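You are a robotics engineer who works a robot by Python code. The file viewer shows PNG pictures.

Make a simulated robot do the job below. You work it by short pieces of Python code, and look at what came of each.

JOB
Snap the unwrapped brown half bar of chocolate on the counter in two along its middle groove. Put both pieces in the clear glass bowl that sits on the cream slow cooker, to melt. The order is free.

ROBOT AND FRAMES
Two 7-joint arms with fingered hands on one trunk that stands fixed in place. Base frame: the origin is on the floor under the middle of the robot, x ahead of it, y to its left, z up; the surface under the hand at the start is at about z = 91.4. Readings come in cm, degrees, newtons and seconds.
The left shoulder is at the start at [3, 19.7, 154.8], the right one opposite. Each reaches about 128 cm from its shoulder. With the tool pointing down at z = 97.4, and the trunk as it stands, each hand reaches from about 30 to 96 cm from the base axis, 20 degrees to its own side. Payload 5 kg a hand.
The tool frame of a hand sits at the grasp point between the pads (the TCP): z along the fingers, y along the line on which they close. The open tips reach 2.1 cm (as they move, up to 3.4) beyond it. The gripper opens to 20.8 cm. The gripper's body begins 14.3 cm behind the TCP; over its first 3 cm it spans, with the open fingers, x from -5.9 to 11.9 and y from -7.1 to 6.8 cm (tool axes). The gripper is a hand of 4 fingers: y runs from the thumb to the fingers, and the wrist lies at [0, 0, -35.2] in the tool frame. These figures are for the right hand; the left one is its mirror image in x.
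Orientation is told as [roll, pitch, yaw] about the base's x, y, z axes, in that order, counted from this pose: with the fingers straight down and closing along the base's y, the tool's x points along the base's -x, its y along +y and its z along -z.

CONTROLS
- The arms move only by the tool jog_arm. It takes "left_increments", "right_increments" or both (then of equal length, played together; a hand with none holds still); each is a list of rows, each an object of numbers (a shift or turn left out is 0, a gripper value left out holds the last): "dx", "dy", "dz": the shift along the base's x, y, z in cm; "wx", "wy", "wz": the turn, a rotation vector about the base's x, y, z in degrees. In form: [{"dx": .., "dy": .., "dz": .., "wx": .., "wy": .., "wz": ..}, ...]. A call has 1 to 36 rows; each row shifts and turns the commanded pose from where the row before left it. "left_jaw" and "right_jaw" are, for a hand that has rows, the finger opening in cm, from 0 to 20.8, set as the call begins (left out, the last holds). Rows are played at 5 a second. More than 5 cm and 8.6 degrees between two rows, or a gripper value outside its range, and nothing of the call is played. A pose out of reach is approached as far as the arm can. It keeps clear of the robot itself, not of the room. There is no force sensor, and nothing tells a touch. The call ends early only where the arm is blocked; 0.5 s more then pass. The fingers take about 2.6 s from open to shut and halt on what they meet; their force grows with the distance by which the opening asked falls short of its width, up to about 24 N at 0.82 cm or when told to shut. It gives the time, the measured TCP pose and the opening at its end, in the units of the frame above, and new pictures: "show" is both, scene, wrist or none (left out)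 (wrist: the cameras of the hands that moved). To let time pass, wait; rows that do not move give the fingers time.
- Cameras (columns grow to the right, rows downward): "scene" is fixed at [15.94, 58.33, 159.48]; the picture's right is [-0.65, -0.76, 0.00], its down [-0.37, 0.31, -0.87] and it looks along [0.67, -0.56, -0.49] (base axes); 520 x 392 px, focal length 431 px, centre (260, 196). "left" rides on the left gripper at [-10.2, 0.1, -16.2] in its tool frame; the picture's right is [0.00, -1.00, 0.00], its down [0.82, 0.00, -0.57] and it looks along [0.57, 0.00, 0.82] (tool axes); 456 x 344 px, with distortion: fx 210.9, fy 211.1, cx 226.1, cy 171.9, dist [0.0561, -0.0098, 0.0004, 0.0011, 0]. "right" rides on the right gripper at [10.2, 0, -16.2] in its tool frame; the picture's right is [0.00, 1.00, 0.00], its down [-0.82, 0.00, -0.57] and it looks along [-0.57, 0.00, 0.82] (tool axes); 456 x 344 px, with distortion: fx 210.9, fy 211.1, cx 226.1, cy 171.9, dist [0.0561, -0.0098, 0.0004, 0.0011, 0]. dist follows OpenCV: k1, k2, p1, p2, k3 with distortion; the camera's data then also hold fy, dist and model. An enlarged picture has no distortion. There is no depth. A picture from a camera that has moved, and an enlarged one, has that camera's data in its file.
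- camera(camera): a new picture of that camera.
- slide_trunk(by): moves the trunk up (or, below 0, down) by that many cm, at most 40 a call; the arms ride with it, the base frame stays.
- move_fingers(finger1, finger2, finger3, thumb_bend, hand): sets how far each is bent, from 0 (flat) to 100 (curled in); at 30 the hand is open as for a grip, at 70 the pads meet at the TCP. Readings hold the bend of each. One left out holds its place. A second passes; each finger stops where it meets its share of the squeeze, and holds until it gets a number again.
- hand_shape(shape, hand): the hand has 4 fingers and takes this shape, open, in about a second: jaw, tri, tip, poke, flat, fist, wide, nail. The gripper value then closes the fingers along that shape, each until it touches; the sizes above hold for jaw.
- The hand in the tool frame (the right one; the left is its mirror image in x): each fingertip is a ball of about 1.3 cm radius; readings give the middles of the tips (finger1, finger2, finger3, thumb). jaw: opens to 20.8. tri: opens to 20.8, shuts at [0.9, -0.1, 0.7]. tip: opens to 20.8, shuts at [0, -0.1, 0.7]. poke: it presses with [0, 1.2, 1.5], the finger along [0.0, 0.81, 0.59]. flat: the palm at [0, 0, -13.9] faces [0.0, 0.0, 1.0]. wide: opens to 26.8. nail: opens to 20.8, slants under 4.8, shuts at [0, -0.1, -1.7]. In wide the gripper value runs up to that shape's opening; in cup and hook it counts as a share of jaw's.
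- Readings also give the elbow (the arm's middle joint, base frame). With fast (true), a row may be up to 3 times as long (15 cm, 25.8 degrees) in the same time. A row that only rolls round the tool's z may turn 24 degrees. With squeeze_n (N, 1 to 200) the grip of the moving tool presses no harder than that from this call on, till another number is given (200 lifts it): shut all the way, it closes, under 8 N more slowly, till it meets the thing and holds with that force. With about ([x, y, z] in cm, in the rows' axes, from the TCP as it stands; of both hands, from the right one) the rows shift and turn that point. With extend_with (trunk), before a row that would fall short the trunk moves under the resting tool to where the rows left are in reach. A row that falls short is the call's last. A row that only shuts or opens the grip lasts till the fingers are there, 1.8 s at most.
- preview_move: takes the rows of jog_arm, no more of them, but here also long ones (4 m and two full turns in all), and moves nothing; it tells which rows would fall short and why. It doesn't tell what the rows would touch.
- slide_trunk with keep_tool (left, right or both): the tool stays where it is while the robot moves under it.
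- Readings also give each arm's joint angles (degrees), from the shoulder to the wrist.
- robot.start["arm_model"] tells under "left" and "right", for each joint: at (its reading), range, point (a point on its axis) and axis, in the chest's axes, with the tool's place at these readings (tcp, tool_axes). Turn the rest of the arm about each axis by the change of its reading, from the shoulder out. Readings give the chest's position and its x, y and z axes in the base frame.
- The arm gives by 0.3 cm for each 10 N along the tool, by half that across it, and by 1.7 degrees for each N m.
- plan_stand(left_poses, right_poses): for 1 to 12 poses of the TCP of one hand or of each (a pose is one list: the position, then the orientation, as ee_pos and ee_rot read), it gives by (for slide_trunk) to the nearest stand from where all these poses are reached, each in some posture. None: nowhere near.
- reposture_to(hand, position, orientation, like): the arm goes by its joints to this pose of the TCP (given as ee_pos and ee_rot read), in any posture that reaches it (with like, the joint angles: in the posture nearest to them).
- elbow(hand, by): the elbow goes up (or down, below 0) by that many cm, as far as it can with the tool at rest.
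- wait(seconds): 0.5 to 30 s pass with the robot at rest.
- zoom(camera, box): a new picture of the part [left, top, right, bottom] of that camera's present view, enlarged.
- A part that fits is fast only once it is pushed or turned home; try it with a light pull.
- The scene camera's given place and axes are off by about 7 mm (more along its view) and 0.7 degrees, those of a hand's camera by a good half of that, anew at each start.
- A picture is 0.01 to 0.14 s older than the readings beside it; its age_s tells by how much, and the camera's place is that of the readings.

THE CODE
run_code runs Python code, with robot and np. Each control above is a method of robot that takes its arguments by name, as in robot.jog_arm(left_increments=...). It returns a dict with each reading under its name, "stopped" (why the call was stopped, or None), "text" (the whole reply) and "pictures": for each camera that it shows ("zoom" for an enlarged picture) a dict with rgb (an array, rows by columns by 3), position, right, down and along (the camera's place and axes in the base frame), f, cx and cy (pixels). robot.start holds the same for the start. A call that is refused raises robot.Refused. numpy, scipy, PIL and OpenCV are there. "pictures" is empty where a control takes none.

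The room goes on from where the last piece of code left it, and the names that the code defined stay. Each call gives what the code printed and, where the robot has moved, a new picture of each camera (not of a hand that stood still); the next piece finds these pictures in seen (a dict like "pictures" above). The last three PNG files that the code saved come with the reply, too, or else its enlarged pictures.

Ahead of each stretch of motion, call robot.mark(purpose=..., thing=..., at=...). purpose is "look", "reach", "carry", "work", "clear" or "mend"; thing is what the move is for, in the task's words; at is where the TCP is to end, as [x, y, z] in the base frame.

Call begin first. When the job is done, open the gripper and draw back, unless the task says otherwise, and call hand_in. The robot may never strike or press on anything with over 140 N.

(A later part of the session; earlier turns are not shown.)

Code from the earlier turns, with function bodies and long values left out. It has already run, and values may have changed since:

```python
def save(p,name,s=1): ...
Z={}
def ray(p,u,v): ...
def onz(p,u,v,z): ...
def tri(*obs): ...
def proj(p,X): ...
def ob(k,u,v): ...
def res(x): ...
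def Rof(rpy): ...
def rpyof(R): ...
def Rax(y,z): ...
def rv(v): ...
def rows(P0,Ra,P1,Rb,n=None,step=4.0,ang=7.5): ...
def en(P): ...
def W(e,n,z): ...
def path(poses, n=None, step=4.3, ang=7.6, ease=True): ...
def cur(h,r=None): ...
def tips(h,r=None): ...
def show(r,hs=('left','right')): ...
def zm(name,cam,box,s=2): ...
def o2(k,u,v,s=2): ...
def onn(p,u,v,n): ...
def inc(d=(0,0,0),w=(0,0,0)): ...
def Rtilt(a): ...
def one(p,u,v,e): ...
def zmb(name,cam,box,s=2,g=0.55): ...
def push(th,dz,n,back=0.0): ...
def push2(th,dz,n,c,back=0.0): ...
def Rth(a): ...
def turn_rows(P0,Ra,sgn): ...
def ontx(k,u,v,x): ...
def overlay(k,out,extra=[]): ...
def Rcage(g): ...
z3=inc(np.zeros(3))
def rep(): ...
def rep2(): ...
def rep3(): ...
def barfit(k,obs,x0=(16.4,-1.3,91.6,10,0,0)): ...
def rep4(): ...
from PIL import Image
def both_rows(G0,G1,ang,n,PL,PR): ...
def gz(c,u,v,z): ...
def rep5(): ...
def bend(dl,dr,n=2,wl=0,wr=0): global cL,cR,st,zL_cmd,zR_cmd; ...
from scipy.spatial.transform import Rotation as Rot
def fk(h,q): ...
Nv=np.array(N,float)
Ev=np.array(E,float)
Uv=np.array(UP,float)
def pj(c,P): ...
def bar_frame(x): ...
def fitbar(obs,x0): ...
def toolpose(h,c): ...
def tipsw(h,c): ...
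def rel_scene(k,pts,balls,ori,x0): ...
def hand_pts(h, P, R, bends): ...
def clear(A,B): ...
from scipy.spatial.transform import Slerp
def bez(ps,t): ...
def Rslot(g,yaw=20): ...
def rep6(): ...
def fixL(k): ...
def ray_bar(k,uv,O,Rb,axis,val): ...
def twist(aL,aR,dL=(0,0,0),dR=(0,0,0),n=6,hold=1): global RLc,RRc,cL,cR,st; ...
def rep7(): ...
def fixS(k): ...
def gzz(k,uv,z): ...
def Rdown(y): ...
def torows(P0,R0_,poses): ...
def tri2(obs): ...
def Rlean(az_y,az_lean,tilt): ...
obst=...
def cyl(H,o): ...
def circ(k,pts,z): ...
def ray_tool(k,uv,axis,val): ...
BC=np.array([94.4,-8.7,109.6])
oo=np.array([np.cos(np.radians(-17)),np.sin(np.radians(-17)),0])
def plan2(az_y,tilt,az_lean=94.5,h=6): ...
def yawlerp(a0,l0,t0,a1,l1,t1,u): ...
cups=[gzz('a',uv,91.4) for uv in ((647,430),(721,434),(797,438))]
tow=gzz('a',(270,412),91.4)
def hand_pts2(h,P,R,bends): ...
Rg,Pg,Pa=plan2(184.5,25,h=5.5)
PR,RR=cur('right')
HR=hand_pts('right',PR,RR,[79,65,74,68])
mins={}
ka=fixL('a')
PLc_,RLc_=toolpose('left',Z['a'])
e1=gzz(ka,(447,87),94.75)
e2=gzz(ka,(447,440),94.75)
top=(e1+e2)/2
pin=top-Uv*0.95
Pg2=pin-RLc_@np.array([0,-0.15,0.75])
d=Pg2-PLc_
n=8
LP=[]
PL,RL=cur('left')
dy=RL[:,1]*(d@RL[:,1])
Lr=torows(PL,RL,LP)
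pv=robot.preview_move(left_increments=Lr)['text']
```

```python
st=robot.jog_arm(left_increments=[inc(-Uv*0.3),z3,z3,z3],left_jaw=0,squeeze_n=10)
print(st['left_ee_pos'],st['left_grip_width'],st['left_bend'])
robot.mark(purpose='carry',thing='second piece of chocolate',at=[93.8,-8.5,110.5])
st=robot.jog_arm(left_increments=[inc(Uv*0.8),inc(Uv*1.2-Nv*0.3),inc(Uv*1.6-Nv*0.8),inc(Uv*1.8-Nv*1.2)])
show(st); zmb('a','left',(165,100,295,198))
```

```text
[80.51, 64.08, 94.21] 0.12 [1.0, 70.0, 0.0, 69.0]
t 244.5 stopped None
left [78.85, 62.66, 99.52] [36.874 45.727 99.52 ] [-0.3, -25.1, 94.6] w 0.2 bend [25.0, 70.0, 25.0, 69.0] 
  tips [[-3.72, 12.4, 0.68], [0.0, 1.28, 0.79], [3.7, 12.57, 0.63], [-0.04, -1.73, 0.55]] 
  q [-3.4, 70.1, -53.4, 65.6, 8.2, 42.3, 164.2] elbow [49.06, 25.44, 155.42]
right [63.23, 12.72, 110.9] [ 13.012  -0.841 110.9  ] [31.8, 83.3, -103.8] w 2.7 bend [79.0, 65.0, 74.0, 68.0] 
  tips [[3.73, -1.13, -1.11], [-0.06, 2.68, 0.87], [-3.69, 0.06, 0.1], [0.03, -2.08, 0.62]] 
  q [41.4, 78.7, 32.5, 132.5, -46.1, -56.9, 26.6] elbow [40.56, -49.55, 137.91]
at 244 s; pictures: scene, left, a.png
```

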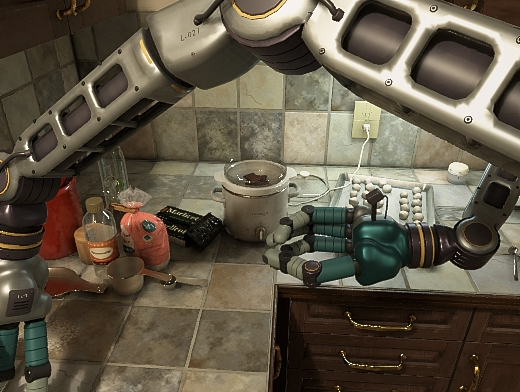

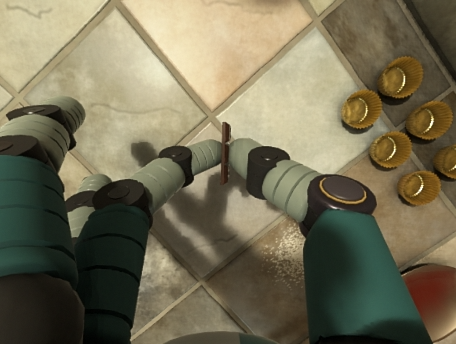

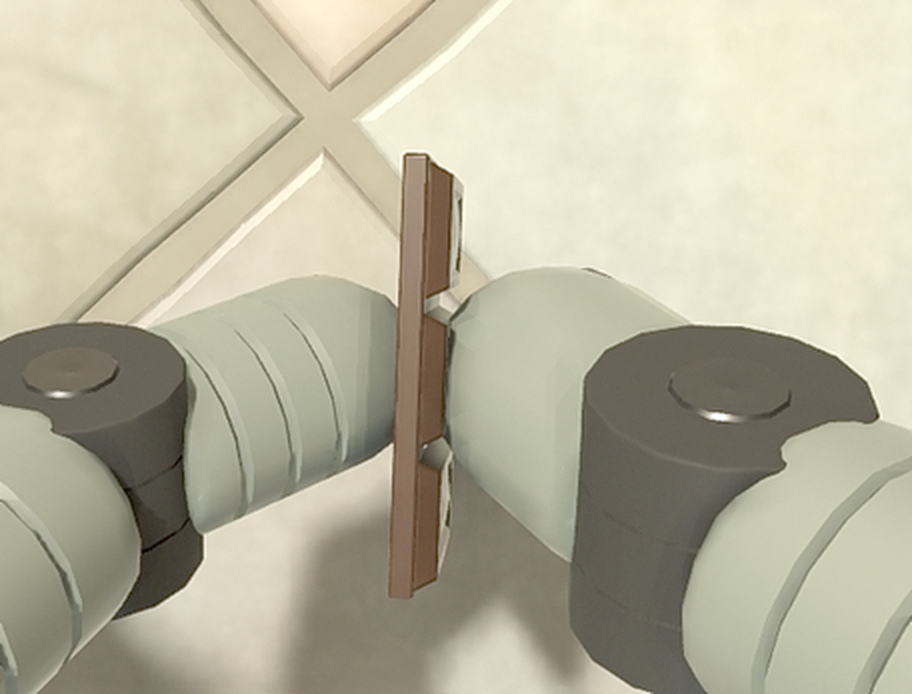

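```python
PL,RL=cur('left'); Pr2=np.array([93.4,-7.9,109.8])
n=34; LP=[]
for i in range(1,n+1):
    t=i/n; u=t*t*(3-2*t)*0.85+0.15*t; ur=min(1,u*1.18); az=184.5+(73-184.5)*ur
    LP.append((bez([PL,np.array([70,50,116.]),np.array([74,14,124.]),np.array([93,-7.5,127.]),Pr2],u),Rlean(az,az-90,25-3*ur)))
mins={}; ob2={k:o for k,o in obst.items() if k!='cooker'}
rimP=np.array([BC+8.6*np.array([np.cos(a),np.sin(a),0])-Uv*0.2 for a in np.linspace(0,2*np.pi,72)]); HRim=(rimP,np.full(72,0.25))
ears=np.array([np.r_[BC[:2],107.0]+r*np.array([np.cos(np.radians(a)),np.sin(np.radians(a)),0]) for r in (9.5,11,12.3) for a in list(range(30,72,6))+list(range(210,252,6))]); HE=(ears,np.full(len(ears),0.6))
for P,R in LP:
    H=hand_pts('left',P,R,[26,70,26,69]); H=(np.r_[H[0],[P-R[:,2]*35.2],[P+R[:,2]*0.75-Uv*0.5+R[:,0]*s_ for s_ in (-1.3,1.3)]],np.r_[H[1],7.0,2.0,2.0])
    for k,o in ob2.items(): mins[k]=min(mins.get(k,99),round(float(cyl(H,o)),1))
    for k,o in (('right',HR),('rim',HRim),('ears',HE)): mins[k]=min(mins.get(k,99),round(float(clear(H,o)),1))
    Hi=(H[0][np.r_[0:15,30:45]],H[1][np.r_[0:15,30:45]]); mins['body']=min(mins.get('body',99),round(float(cyl(Hi,(BC[0],BC[1],10,107.6))),1))
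    nn=np.array([en(p)[1] for p in H[0]]); dd=np.hypot(np.maximum(40-nn,0),np.maximum(143-H[0][:,2],0))-H[1]; mins['cab']=min(mins.get('cab',99),round(float(dd.min()),1))
print(mins)
Lr=torows(PL,RL,LP); print(max(np.linalg.norm([r['wx'],r['wy'],r['wz']]) for r in Lr),max(np.linalg.norm([r['dx'],r['dy'],r['dz']]) for r in Lr))
pv=robot.preview_move(left_increments=Lr)['text']; print(pv)
if min(mins.values())>1.0 and 'every row is in reach' in pv:
    st=robot.jog_arm(left_increments=Lr)
    show(st); zmb('a','left',(110,50,350,232)); zmb('b','scene',(205,135,310,214))
```

```text
{'bag': 11.6, 'cup': 20.5, 'oil': 18.6, 'syrup': 16.8, 'towel': 16.7, 'cup1': 10.8, 'crock': 26.4, 'right': 12.9, 'rim': 1.8, 'ears': 1.7, 'body': 2.2, 'cab': 4.7}
5.510632159556007 4.271541913192815
every row is in reach
left fingertips at the last pose, as now bent (base frame): [[100.7, 2.8, 110.8], [94.2, -6.9, 109.2], [94.1, 4.9, 108.0], [93.2, -9.6, 109.5]]
t 252.5 stopped None
left [93.53, -8.03, 109.95] [-23.144   5.597 109.95 ] [0.2, -22.1, -17.1] w 0.19 bend [26.0, 70.0, 25.0, 69.0] 
  tips [[-3.72, 12.4, 0.68], [0.0, 1.28, 0.79], [3.66, 12.4, 0.55], [-0.04, -1.73, 0.55]] 
  q [-24.5, 63.6, -15.3, 68.7, -9.5, 32.5, 95.9] elbow [44.36, 9.31, 165.21]
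right [63.31, 12.66, 110.98] [ 12.912  -0.828 110.98 ] [31.7, 83.5, -103.9] w 2.7 bend [79.0, 65.0, 74.0, 68.0] 
  tips [[3.73, -1.13, -1.11], [-0.06, 2.68, 0.87], [-3.69, 0.06, 0.1], [0.03, -2.08, 0.62]] 
  q [41.4, 78.9, 32.4, 132.3, -46.3, -56.9, 26.6] elbow [40.56, -49.55, 137.91]
at 252 s; pictures: scene, left, a.png, b.png
```

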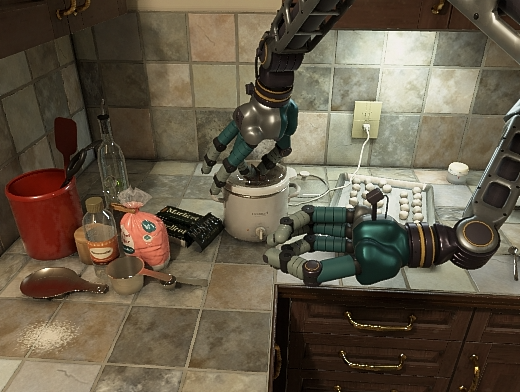

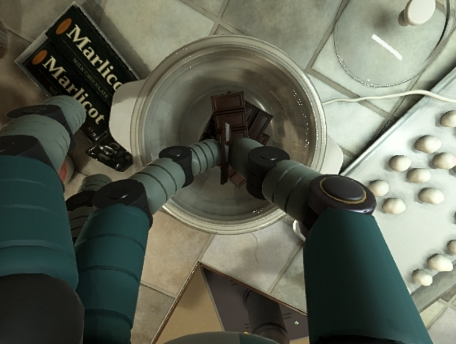

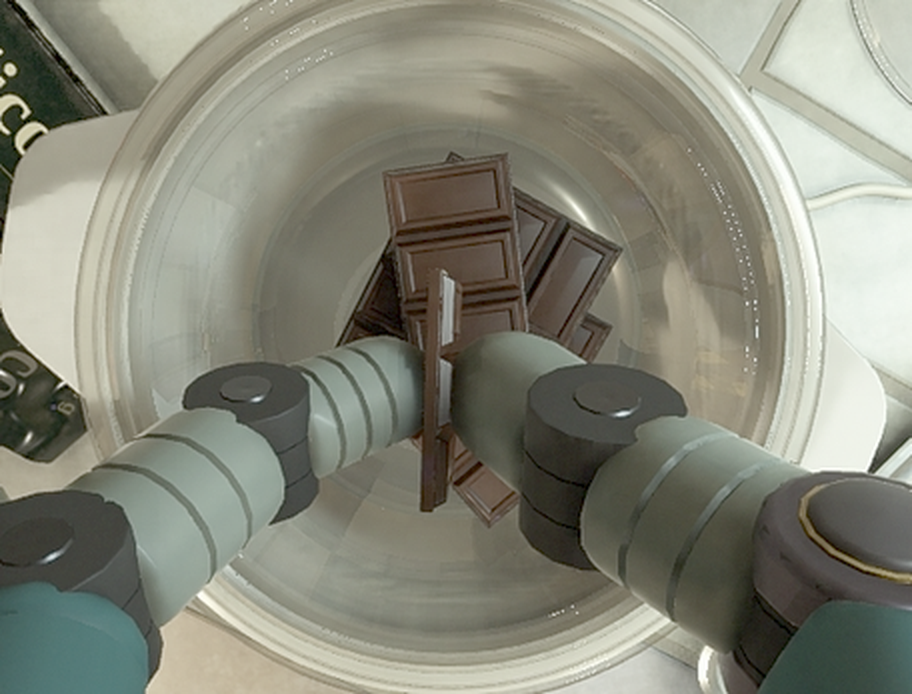

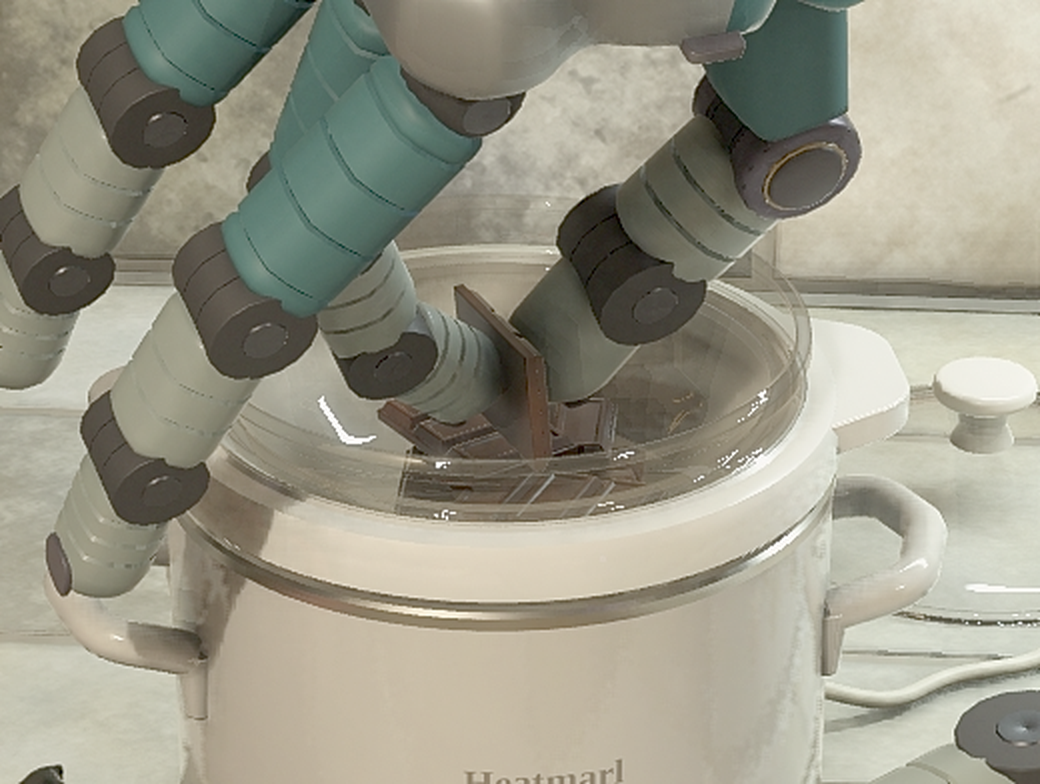

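```python
robot.mark(purpose='clear',thing='second piece of chocolate',at=[92.0,-7.5,119.0])
st=robot.jog_arm(left_increments=[inc(-Uv*0.3),z3,z3,inc(Uv*0.8),inc(Uv*1.6),inc(Uv*2.4-oo*0.3),inc(Uv*2.4-oo*0.6),inc(Uv*2-oo*0.8)],left_jaw=3.0)
show(st); zmb('a','left',(140,0,340,152)); zmb('b','scene',(205,135,310,214))
```

```text
t 254.6 stopped None
left [92.06, -7.39, 118.78] [-21.647   5.023 118.78 ] [0.3, -21.9, -17.3] w 3.09 bend [0.0, 64.0, 0.0, 64.0] 
  tips [[-3.62, 16.43, -1.85], [-0.06, 2.7, 0.81], [3.73, 16.41, -2.05], [-0.09, -2.97, 0.49]] 
  q [-27.4, 56.3, -16.4, 71.6, -9.3, 37.5, 95.7] elbow [40.94, 10.56, 171.06]
right [63.36, 12.61, 110.99] [ 12.842  -0.828 110.99 ] [31.3, 83.4, -104.0] w 2.7 bend [79.0, 65.0, 74.0, 68.0] 
  tips [[3.73, -1.13, -1.11], [-0.06, 2.68, 0.87], [-3.69, 0.06, 0.1], [0.03, -2.08, 0.62]] 
  q [41.4, 78.9, 32.4, 132.3, -46.3, -56.8, 26.7] elbow [40.56, -49.55, 137.91]
at 255 s; pictures: scene, left, a.png, b.png
```

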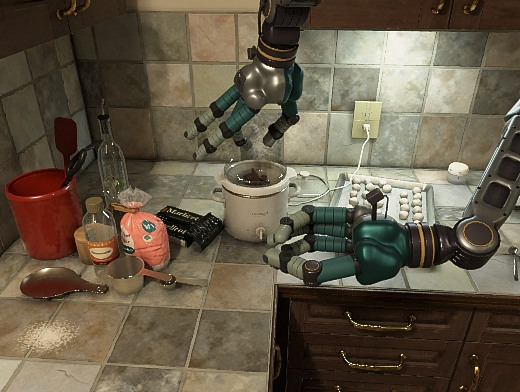

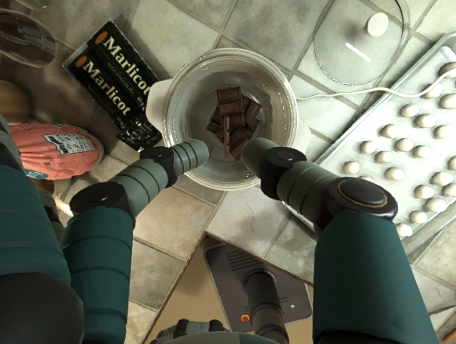

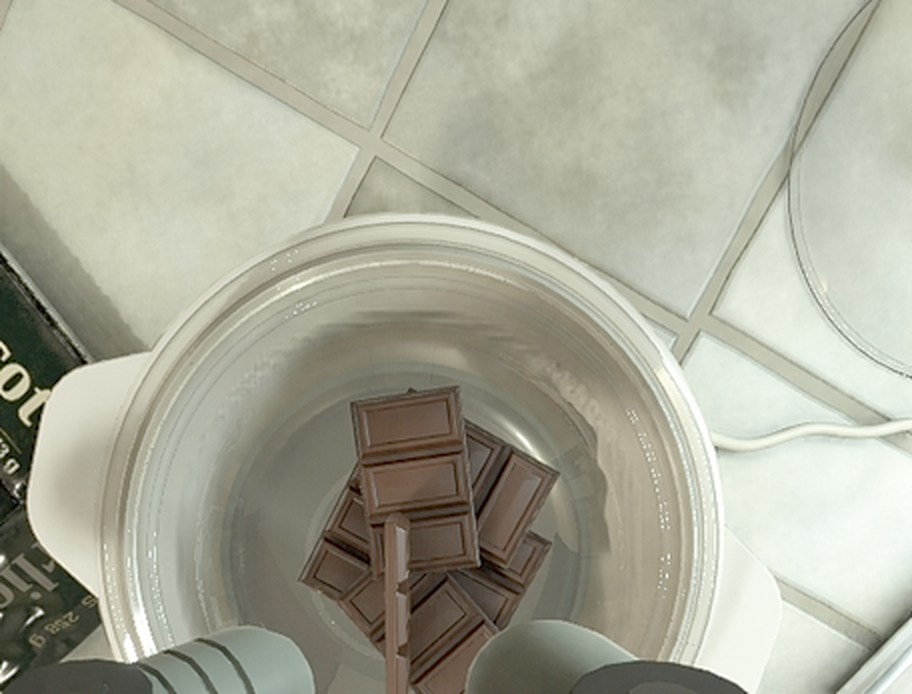

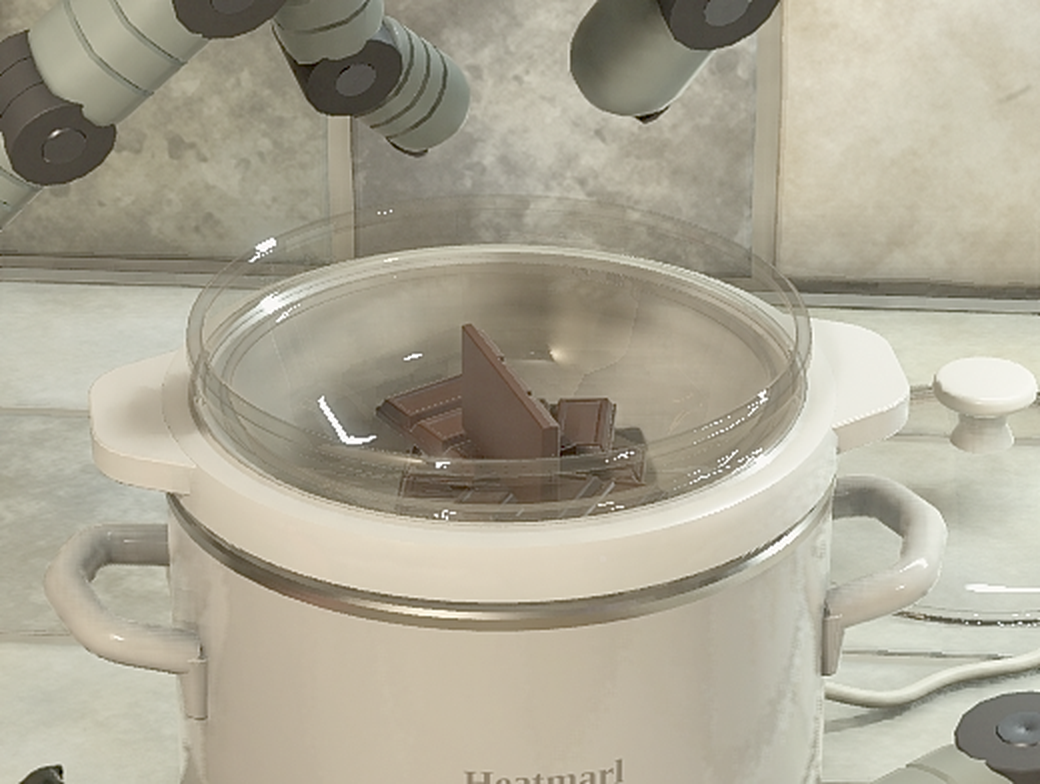

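```python
zmb('a','left',(175,75,295,166))
ka=fixL('a')
print(Z['a']['rgb'].shape)
```

```text
(347, 456, 3)
at 255 s; pictures: a.png
```

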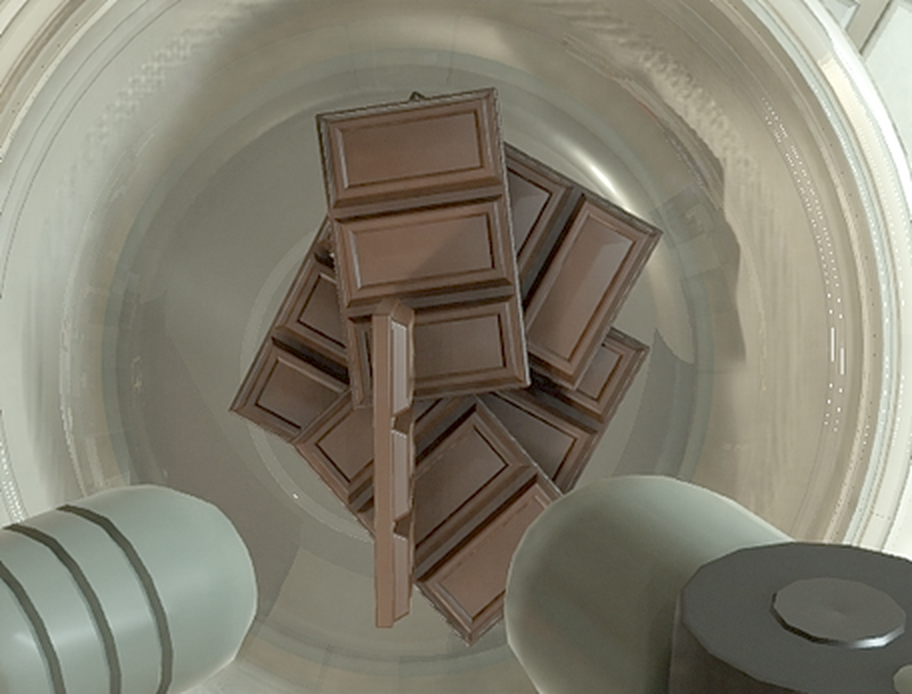

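```python
c=dict(Z['b']); c['position']=np.array(c['position'])+1.7*np.array(c['right'])+0.5*np.array(c['down']); Z['bs']=c
t1=tri2([(ka,(381,316)),('bs',(467,326))]); t2=tri2([(ka,(384,627)),('bs',(547,429))]); print(t1.round(1),t2.round(1),np.linalg.norm(t1-t2).round(2))
PL,RL=cur('left'); PR,RR=cur('right')
PLe=np.array([70,24,130.]); RLe=Rlean(85,-5,8); PRe=PR-Nv*8+Uv*4-Ev*6
sl=Slerp([0,1],Rot.from_matrix([RL,RLe])); n=16; LP=[]; RP=[]
for i in range(1,n+1):
    t=i/n; u=t*t*(3-2*t); LP.append((bez([PL,np.array([85,0,128.]),PLe],u),sl(u).as_matrix())); RP.append((PR+(PRe-PR)*u,RR))
print(min(clear(hand_pts2('left',P,R,[26,30,26,30]),hand_pts('right',P2,R2,[30,30,30,30])) for (P,R),(P2,R2) in zip(LP,RP)).round(1),
      min(min(cyl(hand_pts2('left',P,R,[26,30,26,30]),o) for o in obst.values()) for P,R in LP).round(1))
Lr=torows(PL,RL,LP); Rr=torows(PR,RR,RP); pv=robot.preview_move(left_increments=Lr,right_increments=Rr)['text']; print(pv)
```

```text
[ 95.6  -8.5 109.5] [ 90.4  -7.  108.9] 5.45
8.1 6.1
every row is in reach
left fingertips at the last pose, as now bent (base frame): [[74.6, 40.0, 132.4], [70.2, 26.6, 129.2], [67.3, 40.6, 131.5], [69.6, 21.0, 129.5]]
right fingertips at the last pose, as now bent (base frame): [[60.5, 3.3, 118.8], [64.3, 1.6, 115.1], [61.9, 2.5, 111.4], [60.9, 4.8, 114.9]]
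at 255 s; pictures: scene
```

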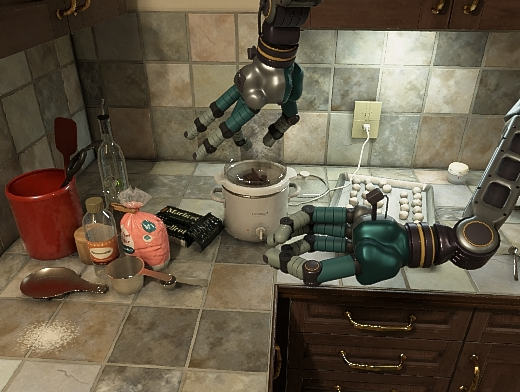

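```python
PL,RL=cur('left'); yv=RL[:,1].copy(); yv[2]=0; yv/=np.linalg.norm(yv)
cp=(t1+t2)/2+(t1-t2)/5.45*1.2
pad=cp+yv*(0.16+0.45+1.2); pad[2]=109.75
P0=pad-RL@np.array([0,2.0,0.8]); P1=P0-yv*1.45; print(P0.round(2),P1.round(2))
for P in (P0,P1):
    H=hand_pts('left',P,RL,[26,67.5,26,67]); print(round(clear((H[0][np.r_[15:30,45:60]],H[1][np.r_[15:30,45:60]]),HRim),2),round(clear(H,HRim),2),round(clear(H,HE),2))
n=9; LP=[]
for i in range(1,n+1):
    t=i/n; u=t*t*(3-2*t); LP.append((bez([PL,P0+Uv*5,P0],u),RL))
robot.mark(purpose='mend',thing='second piece of chocolate',at=[float(v) for v in P1])
st=robot.jog_arm(left_increments=torows(PL,RL,LP),left_jaw=1.5)
show(st); zmb('a','left',(165,100,295,198)); zmb('b','scene',(205,135,310,214))
```

```text
[ 93.75  -8.2  110.48] [ 93.33  -9.59 110.48]
2.22 2.22 2.42
1.46 1.46 2.42
t 256.7 stopped None
left [93.54, -8.19, 110.47] [-23.263   5.489 110.47 ] [0.3, -21.8, -17.3] w 1.6 bend [0.0, 67.0, 0.0, 67.0] 
  tips [[-3.76, 16.4, -1.99], [0.01, 2.03, 0.8], [3.73, 16.07, -1.71], [-0.03, -2.28, 0.49]] 
  q [-24.6, 63.4, -15.1, 68.4, -10.2, 33.3, 96.5] elbow [43.89, 9.35, 165.51]
right [63.26, 12.66, 110.93] [ 12.948  -0.863 110.93 ] [31.8, 83.4, -103.8] w 2.7 bend [79.0, 65.0, 74.0, 68.0] 
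  tips [[3.73, -1.13, -1.11], [-0.06, 2.68, 0.87], [-3.69, 0.06, 0.1], [0.03, -2.08, 0.62]] 
  q [41.4, 78.8, 32.4, 132.4, -46.3, -56.9, 26.6] elbow [40.56, -49.55, 137.91]
at 257 s; pictures: scene, left, a.png, b.png
```

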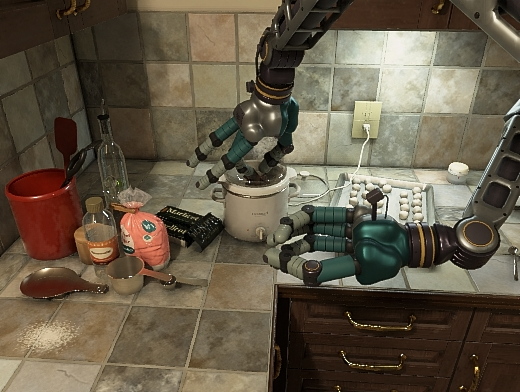

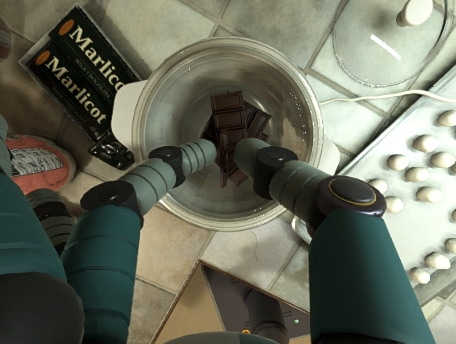

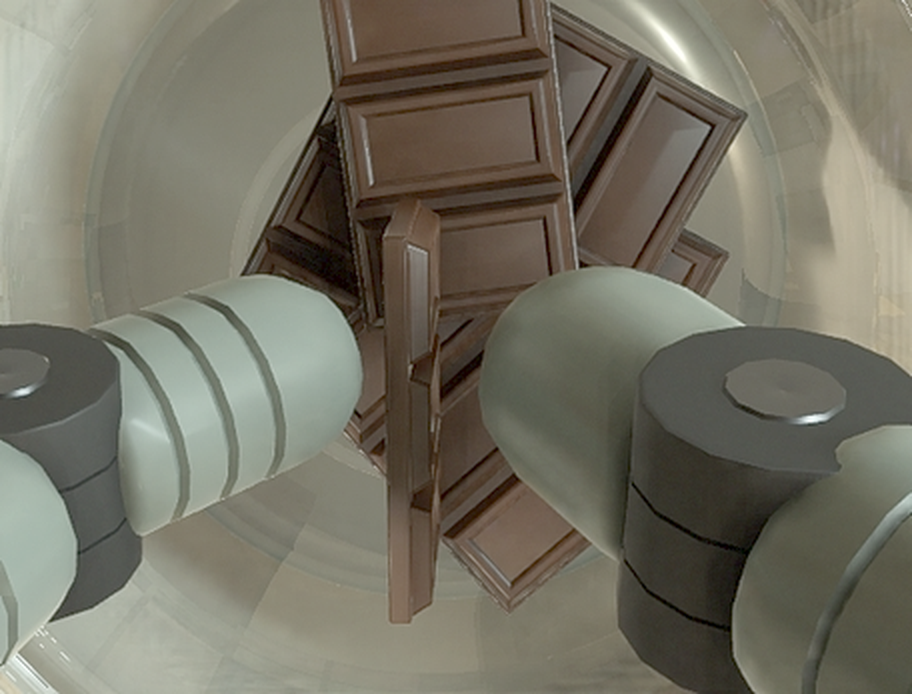

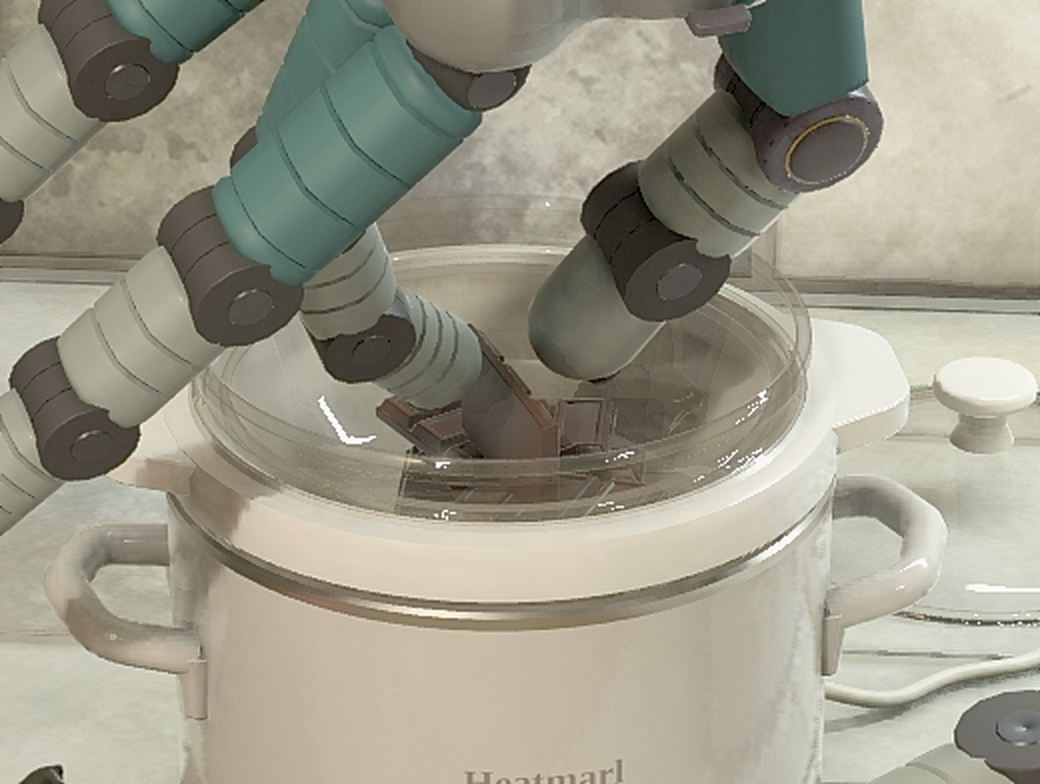

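```python
st=robot.jog_arm(left_increments=[inc(-yv*0.45),inc(-yv*0.55),inc(-yv*0.55),z3,inc(Uv*0.8),inc(Uv*1.8+yv*0.4),inc(Uv*2.4+yv*0.6-oo*0.4),inc(Uv*2.4+yv*0.6-oo*0.8)])
show(st); zmb('a','left',(165,70,295,168)); zmb('b','scene',(205,135,310,214))
```

```text
t 259.5 stopped None
left [92.41, -7.88, 118.12] [-22.24    4.918 118.12 ] [0.3, -22.0, -17.1] w 1.6 bend [0.0, 67.0, 0.0, 67.0] 
  tips [[-3.76, 16.4, -1.99], [0.01, 2.03, 0.8], [3.73, 16.07, -1.71], [-0.03, -2.28, 0.49]] 
  q [-27.0, 57.2, -15.8, 70.5, -9.8, 37.7, 96.1] elbow [41.36, 10.16, 169.94]
right [63.27, 12.67, 110.92] [ 12.948  -0.849 110.92 ] [31.8, 83.4, -103.8] w 2.7 bend [79.0, 65.0, 74.0, 68.0] 
  tips [[3.73, -1.13, -1.11], [-0.06, 2.68, 0.87], [-3.69, 0.06, 0.1], [0.03, -2.08, 0.62]] 
  q [41.4, 78.8, 32.4, 132.4, -46.3, -56.9, 26.6] elbow [40.56, -49.55, 137.91]
at 260 s; pictures: scene, left, a.png, b.png
```

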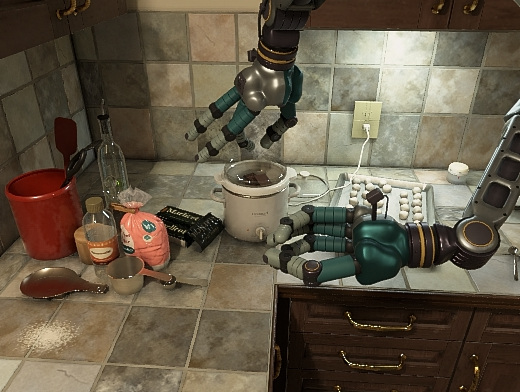

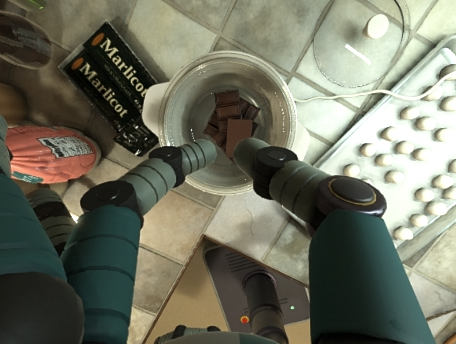

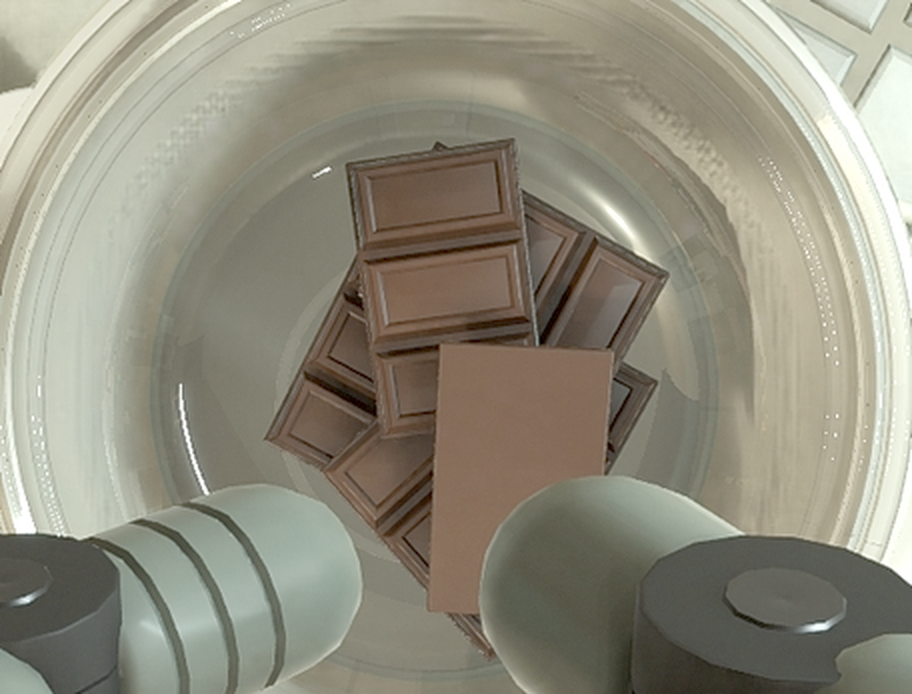

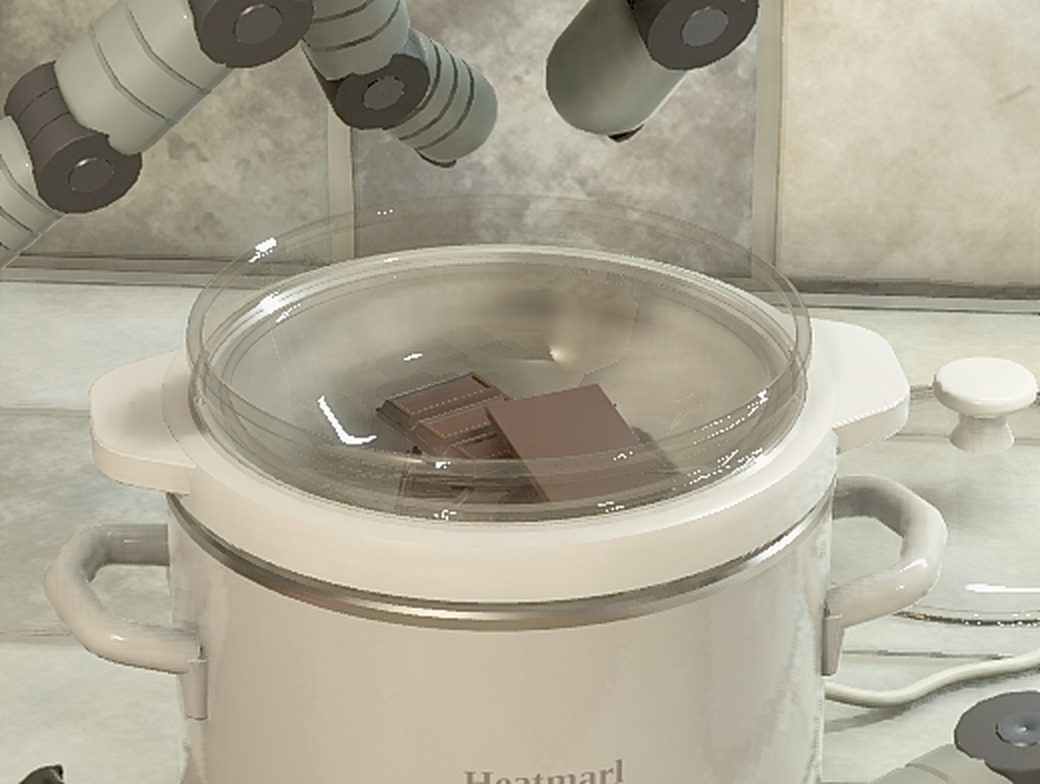

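```python
PL,RL=cur('left'); PR,RR=cur('right'); PRe=PR-Nv*8+Uv*4-Ev*6
sl=Slerp([0,1],Rot.from_matrix([RL,RLe])); n=16; LP=[]; RP=[]
for i in range(1,n+1):
    t=i/n; u=t*t*(3-2*t); LP.append((bez([PL,np.array([85,0,128.]),PLe],u),sl(u).as_matrix())); RP.append((PR+(PRe-PR)*u,RR))
robot.mark(purpose='clear',thing='both pieces of chocolate',at=[float(v) for v in PLe])
st=robot.jog_arm(left_increments=torows(PL,RL,LP),right_increments=torows(PR,RR,RP),left_jaw=20.8,right_jaw=20.8)
show(st)
s=robot.camera(camera='scene')['pictures']['scene']
A=np.r_[np.asarray(robot.start['pictures']['scene']['rgb']),np.asarray(s['rgb'])]
Image.fromarray(A.astype('uint8')).resize((1040,1568),Image.LANCZOS).save('a.png')
zmb('b','scene',(195,145,325,243))
c=robot.camera(camera='left')['pictures']['left']
a=np.asarray(c['rgb']).astype(float); a=255*(a/255)**0.75
Image.fromarray(a.astype('uint8')).resize((912,688),Image.LANCZOS).save('c.png')
```

```text
t 263.9 stopped None
left [70.14, 24.05, 129.73] [ 16.024  12.083 129.73 ] [-0.1, -8.0, -5.1] w 20.7 bend [0.0, 30.0, 0.0, 30.0] 
  tips [[-3.76, 16.4, -1.99], [-0.02, 11.63, 0.87], [3.73, 16.07, -1.71], [-0.04, -11.91, 0.52]] 
  q [-21.4, 23.7, -23.9, 100.2, -12.6, 50.1, 90.8] elbow [25.02, 27.97, 184.79]
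right [61.85, 2.84, 115.09] [  7.071  -8.855 115.09 ] [31.3, 83.4, -104.3] w 20.71 bend [0.0, 30.0, 0.0, 30.0] 
  tips [[3.79, 16.39, -2.0], [0.1, 11.74, 0.84], [-3.71, 16.37, -1.93], [-0.03, -11.98, 0.66]] 
  q [52.1, 67.6, 33.4, 138.3, -54.4, -50.9, 35.1] elbow [33.21, -57.26, 144.9]
at 264 s; pictures: scene, right, left, a.png, b.png, c.png
```

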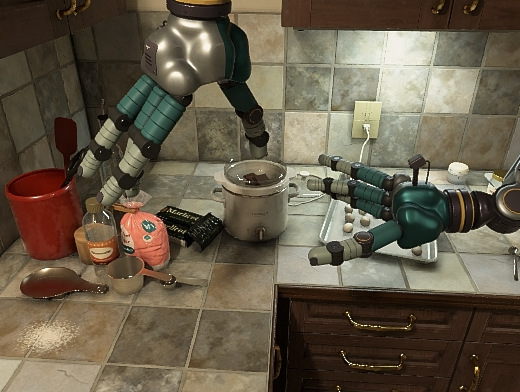

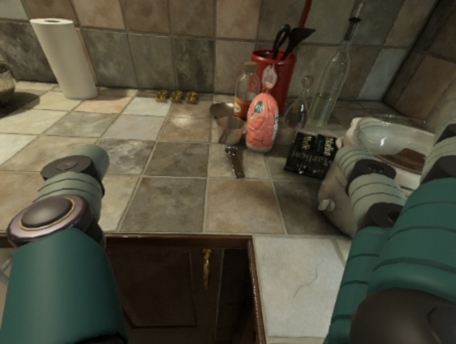

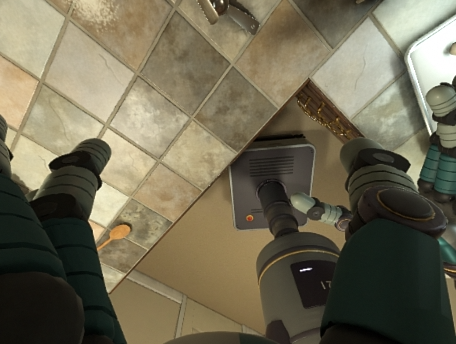

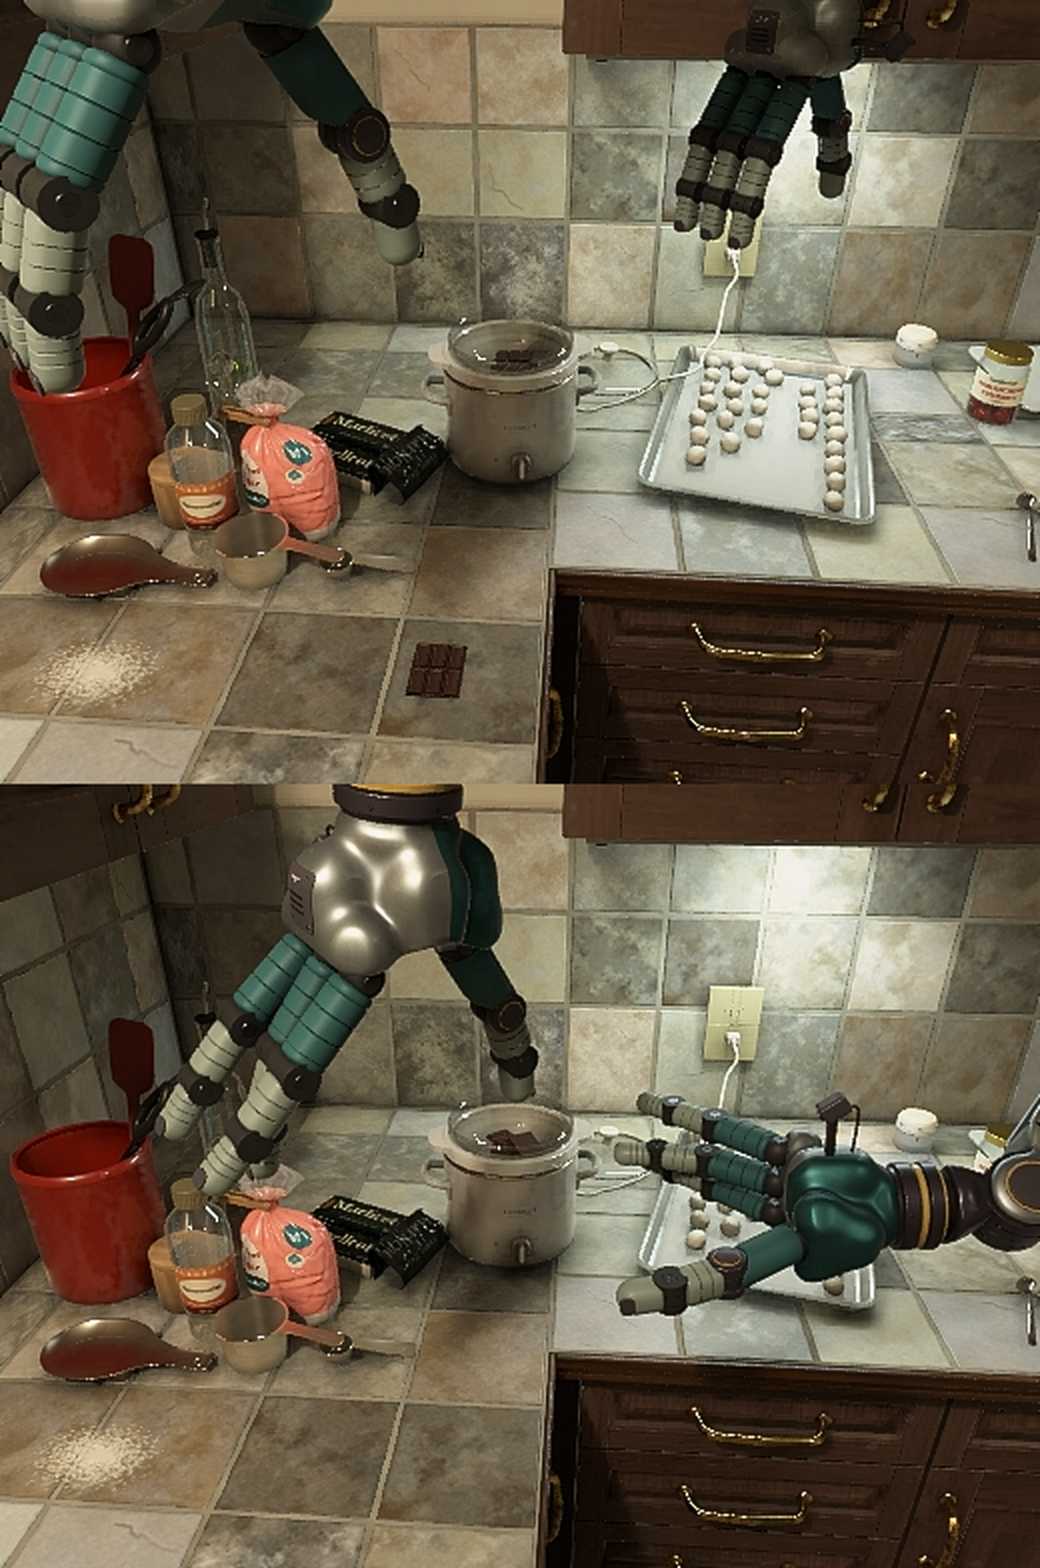

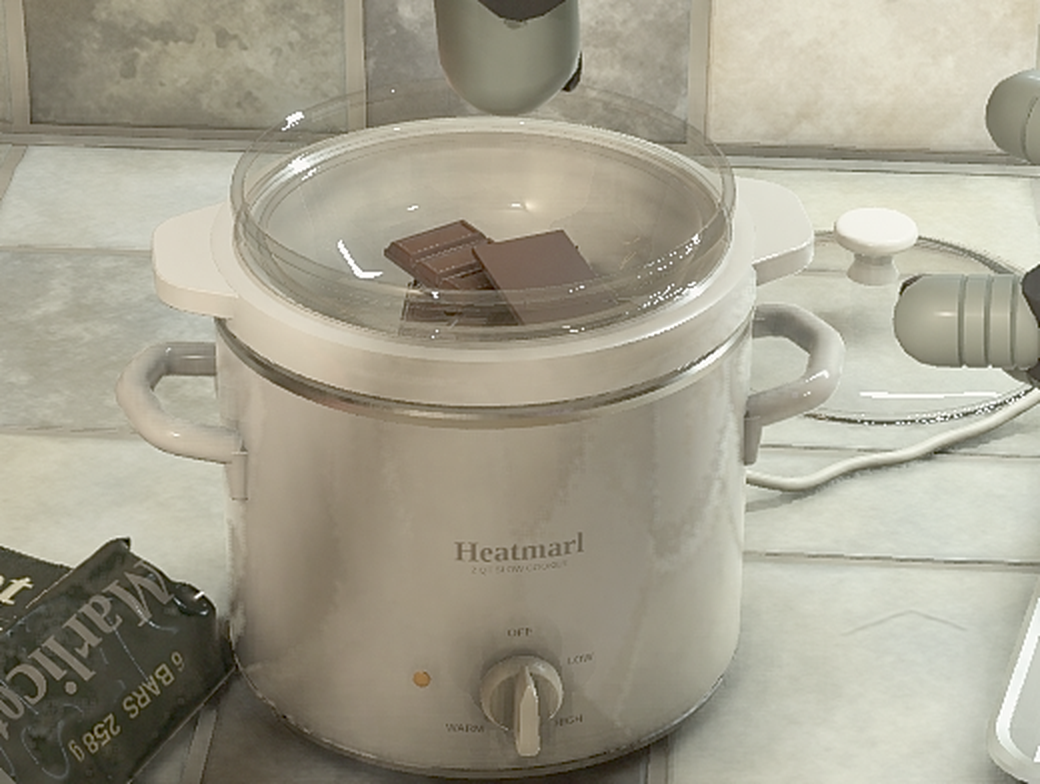

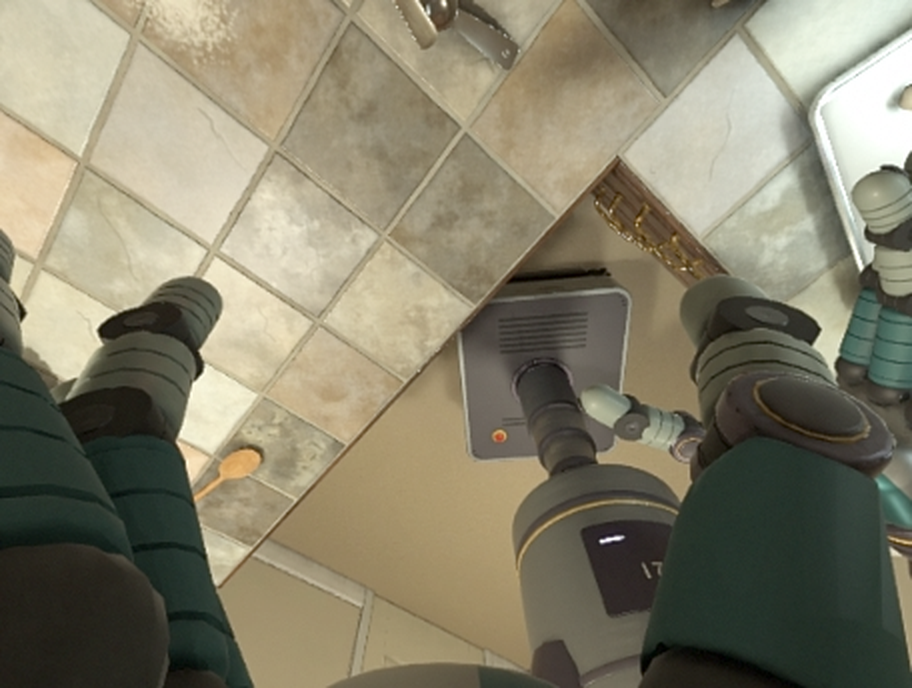

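Request:
hand_in()

```text
Handed in.
```

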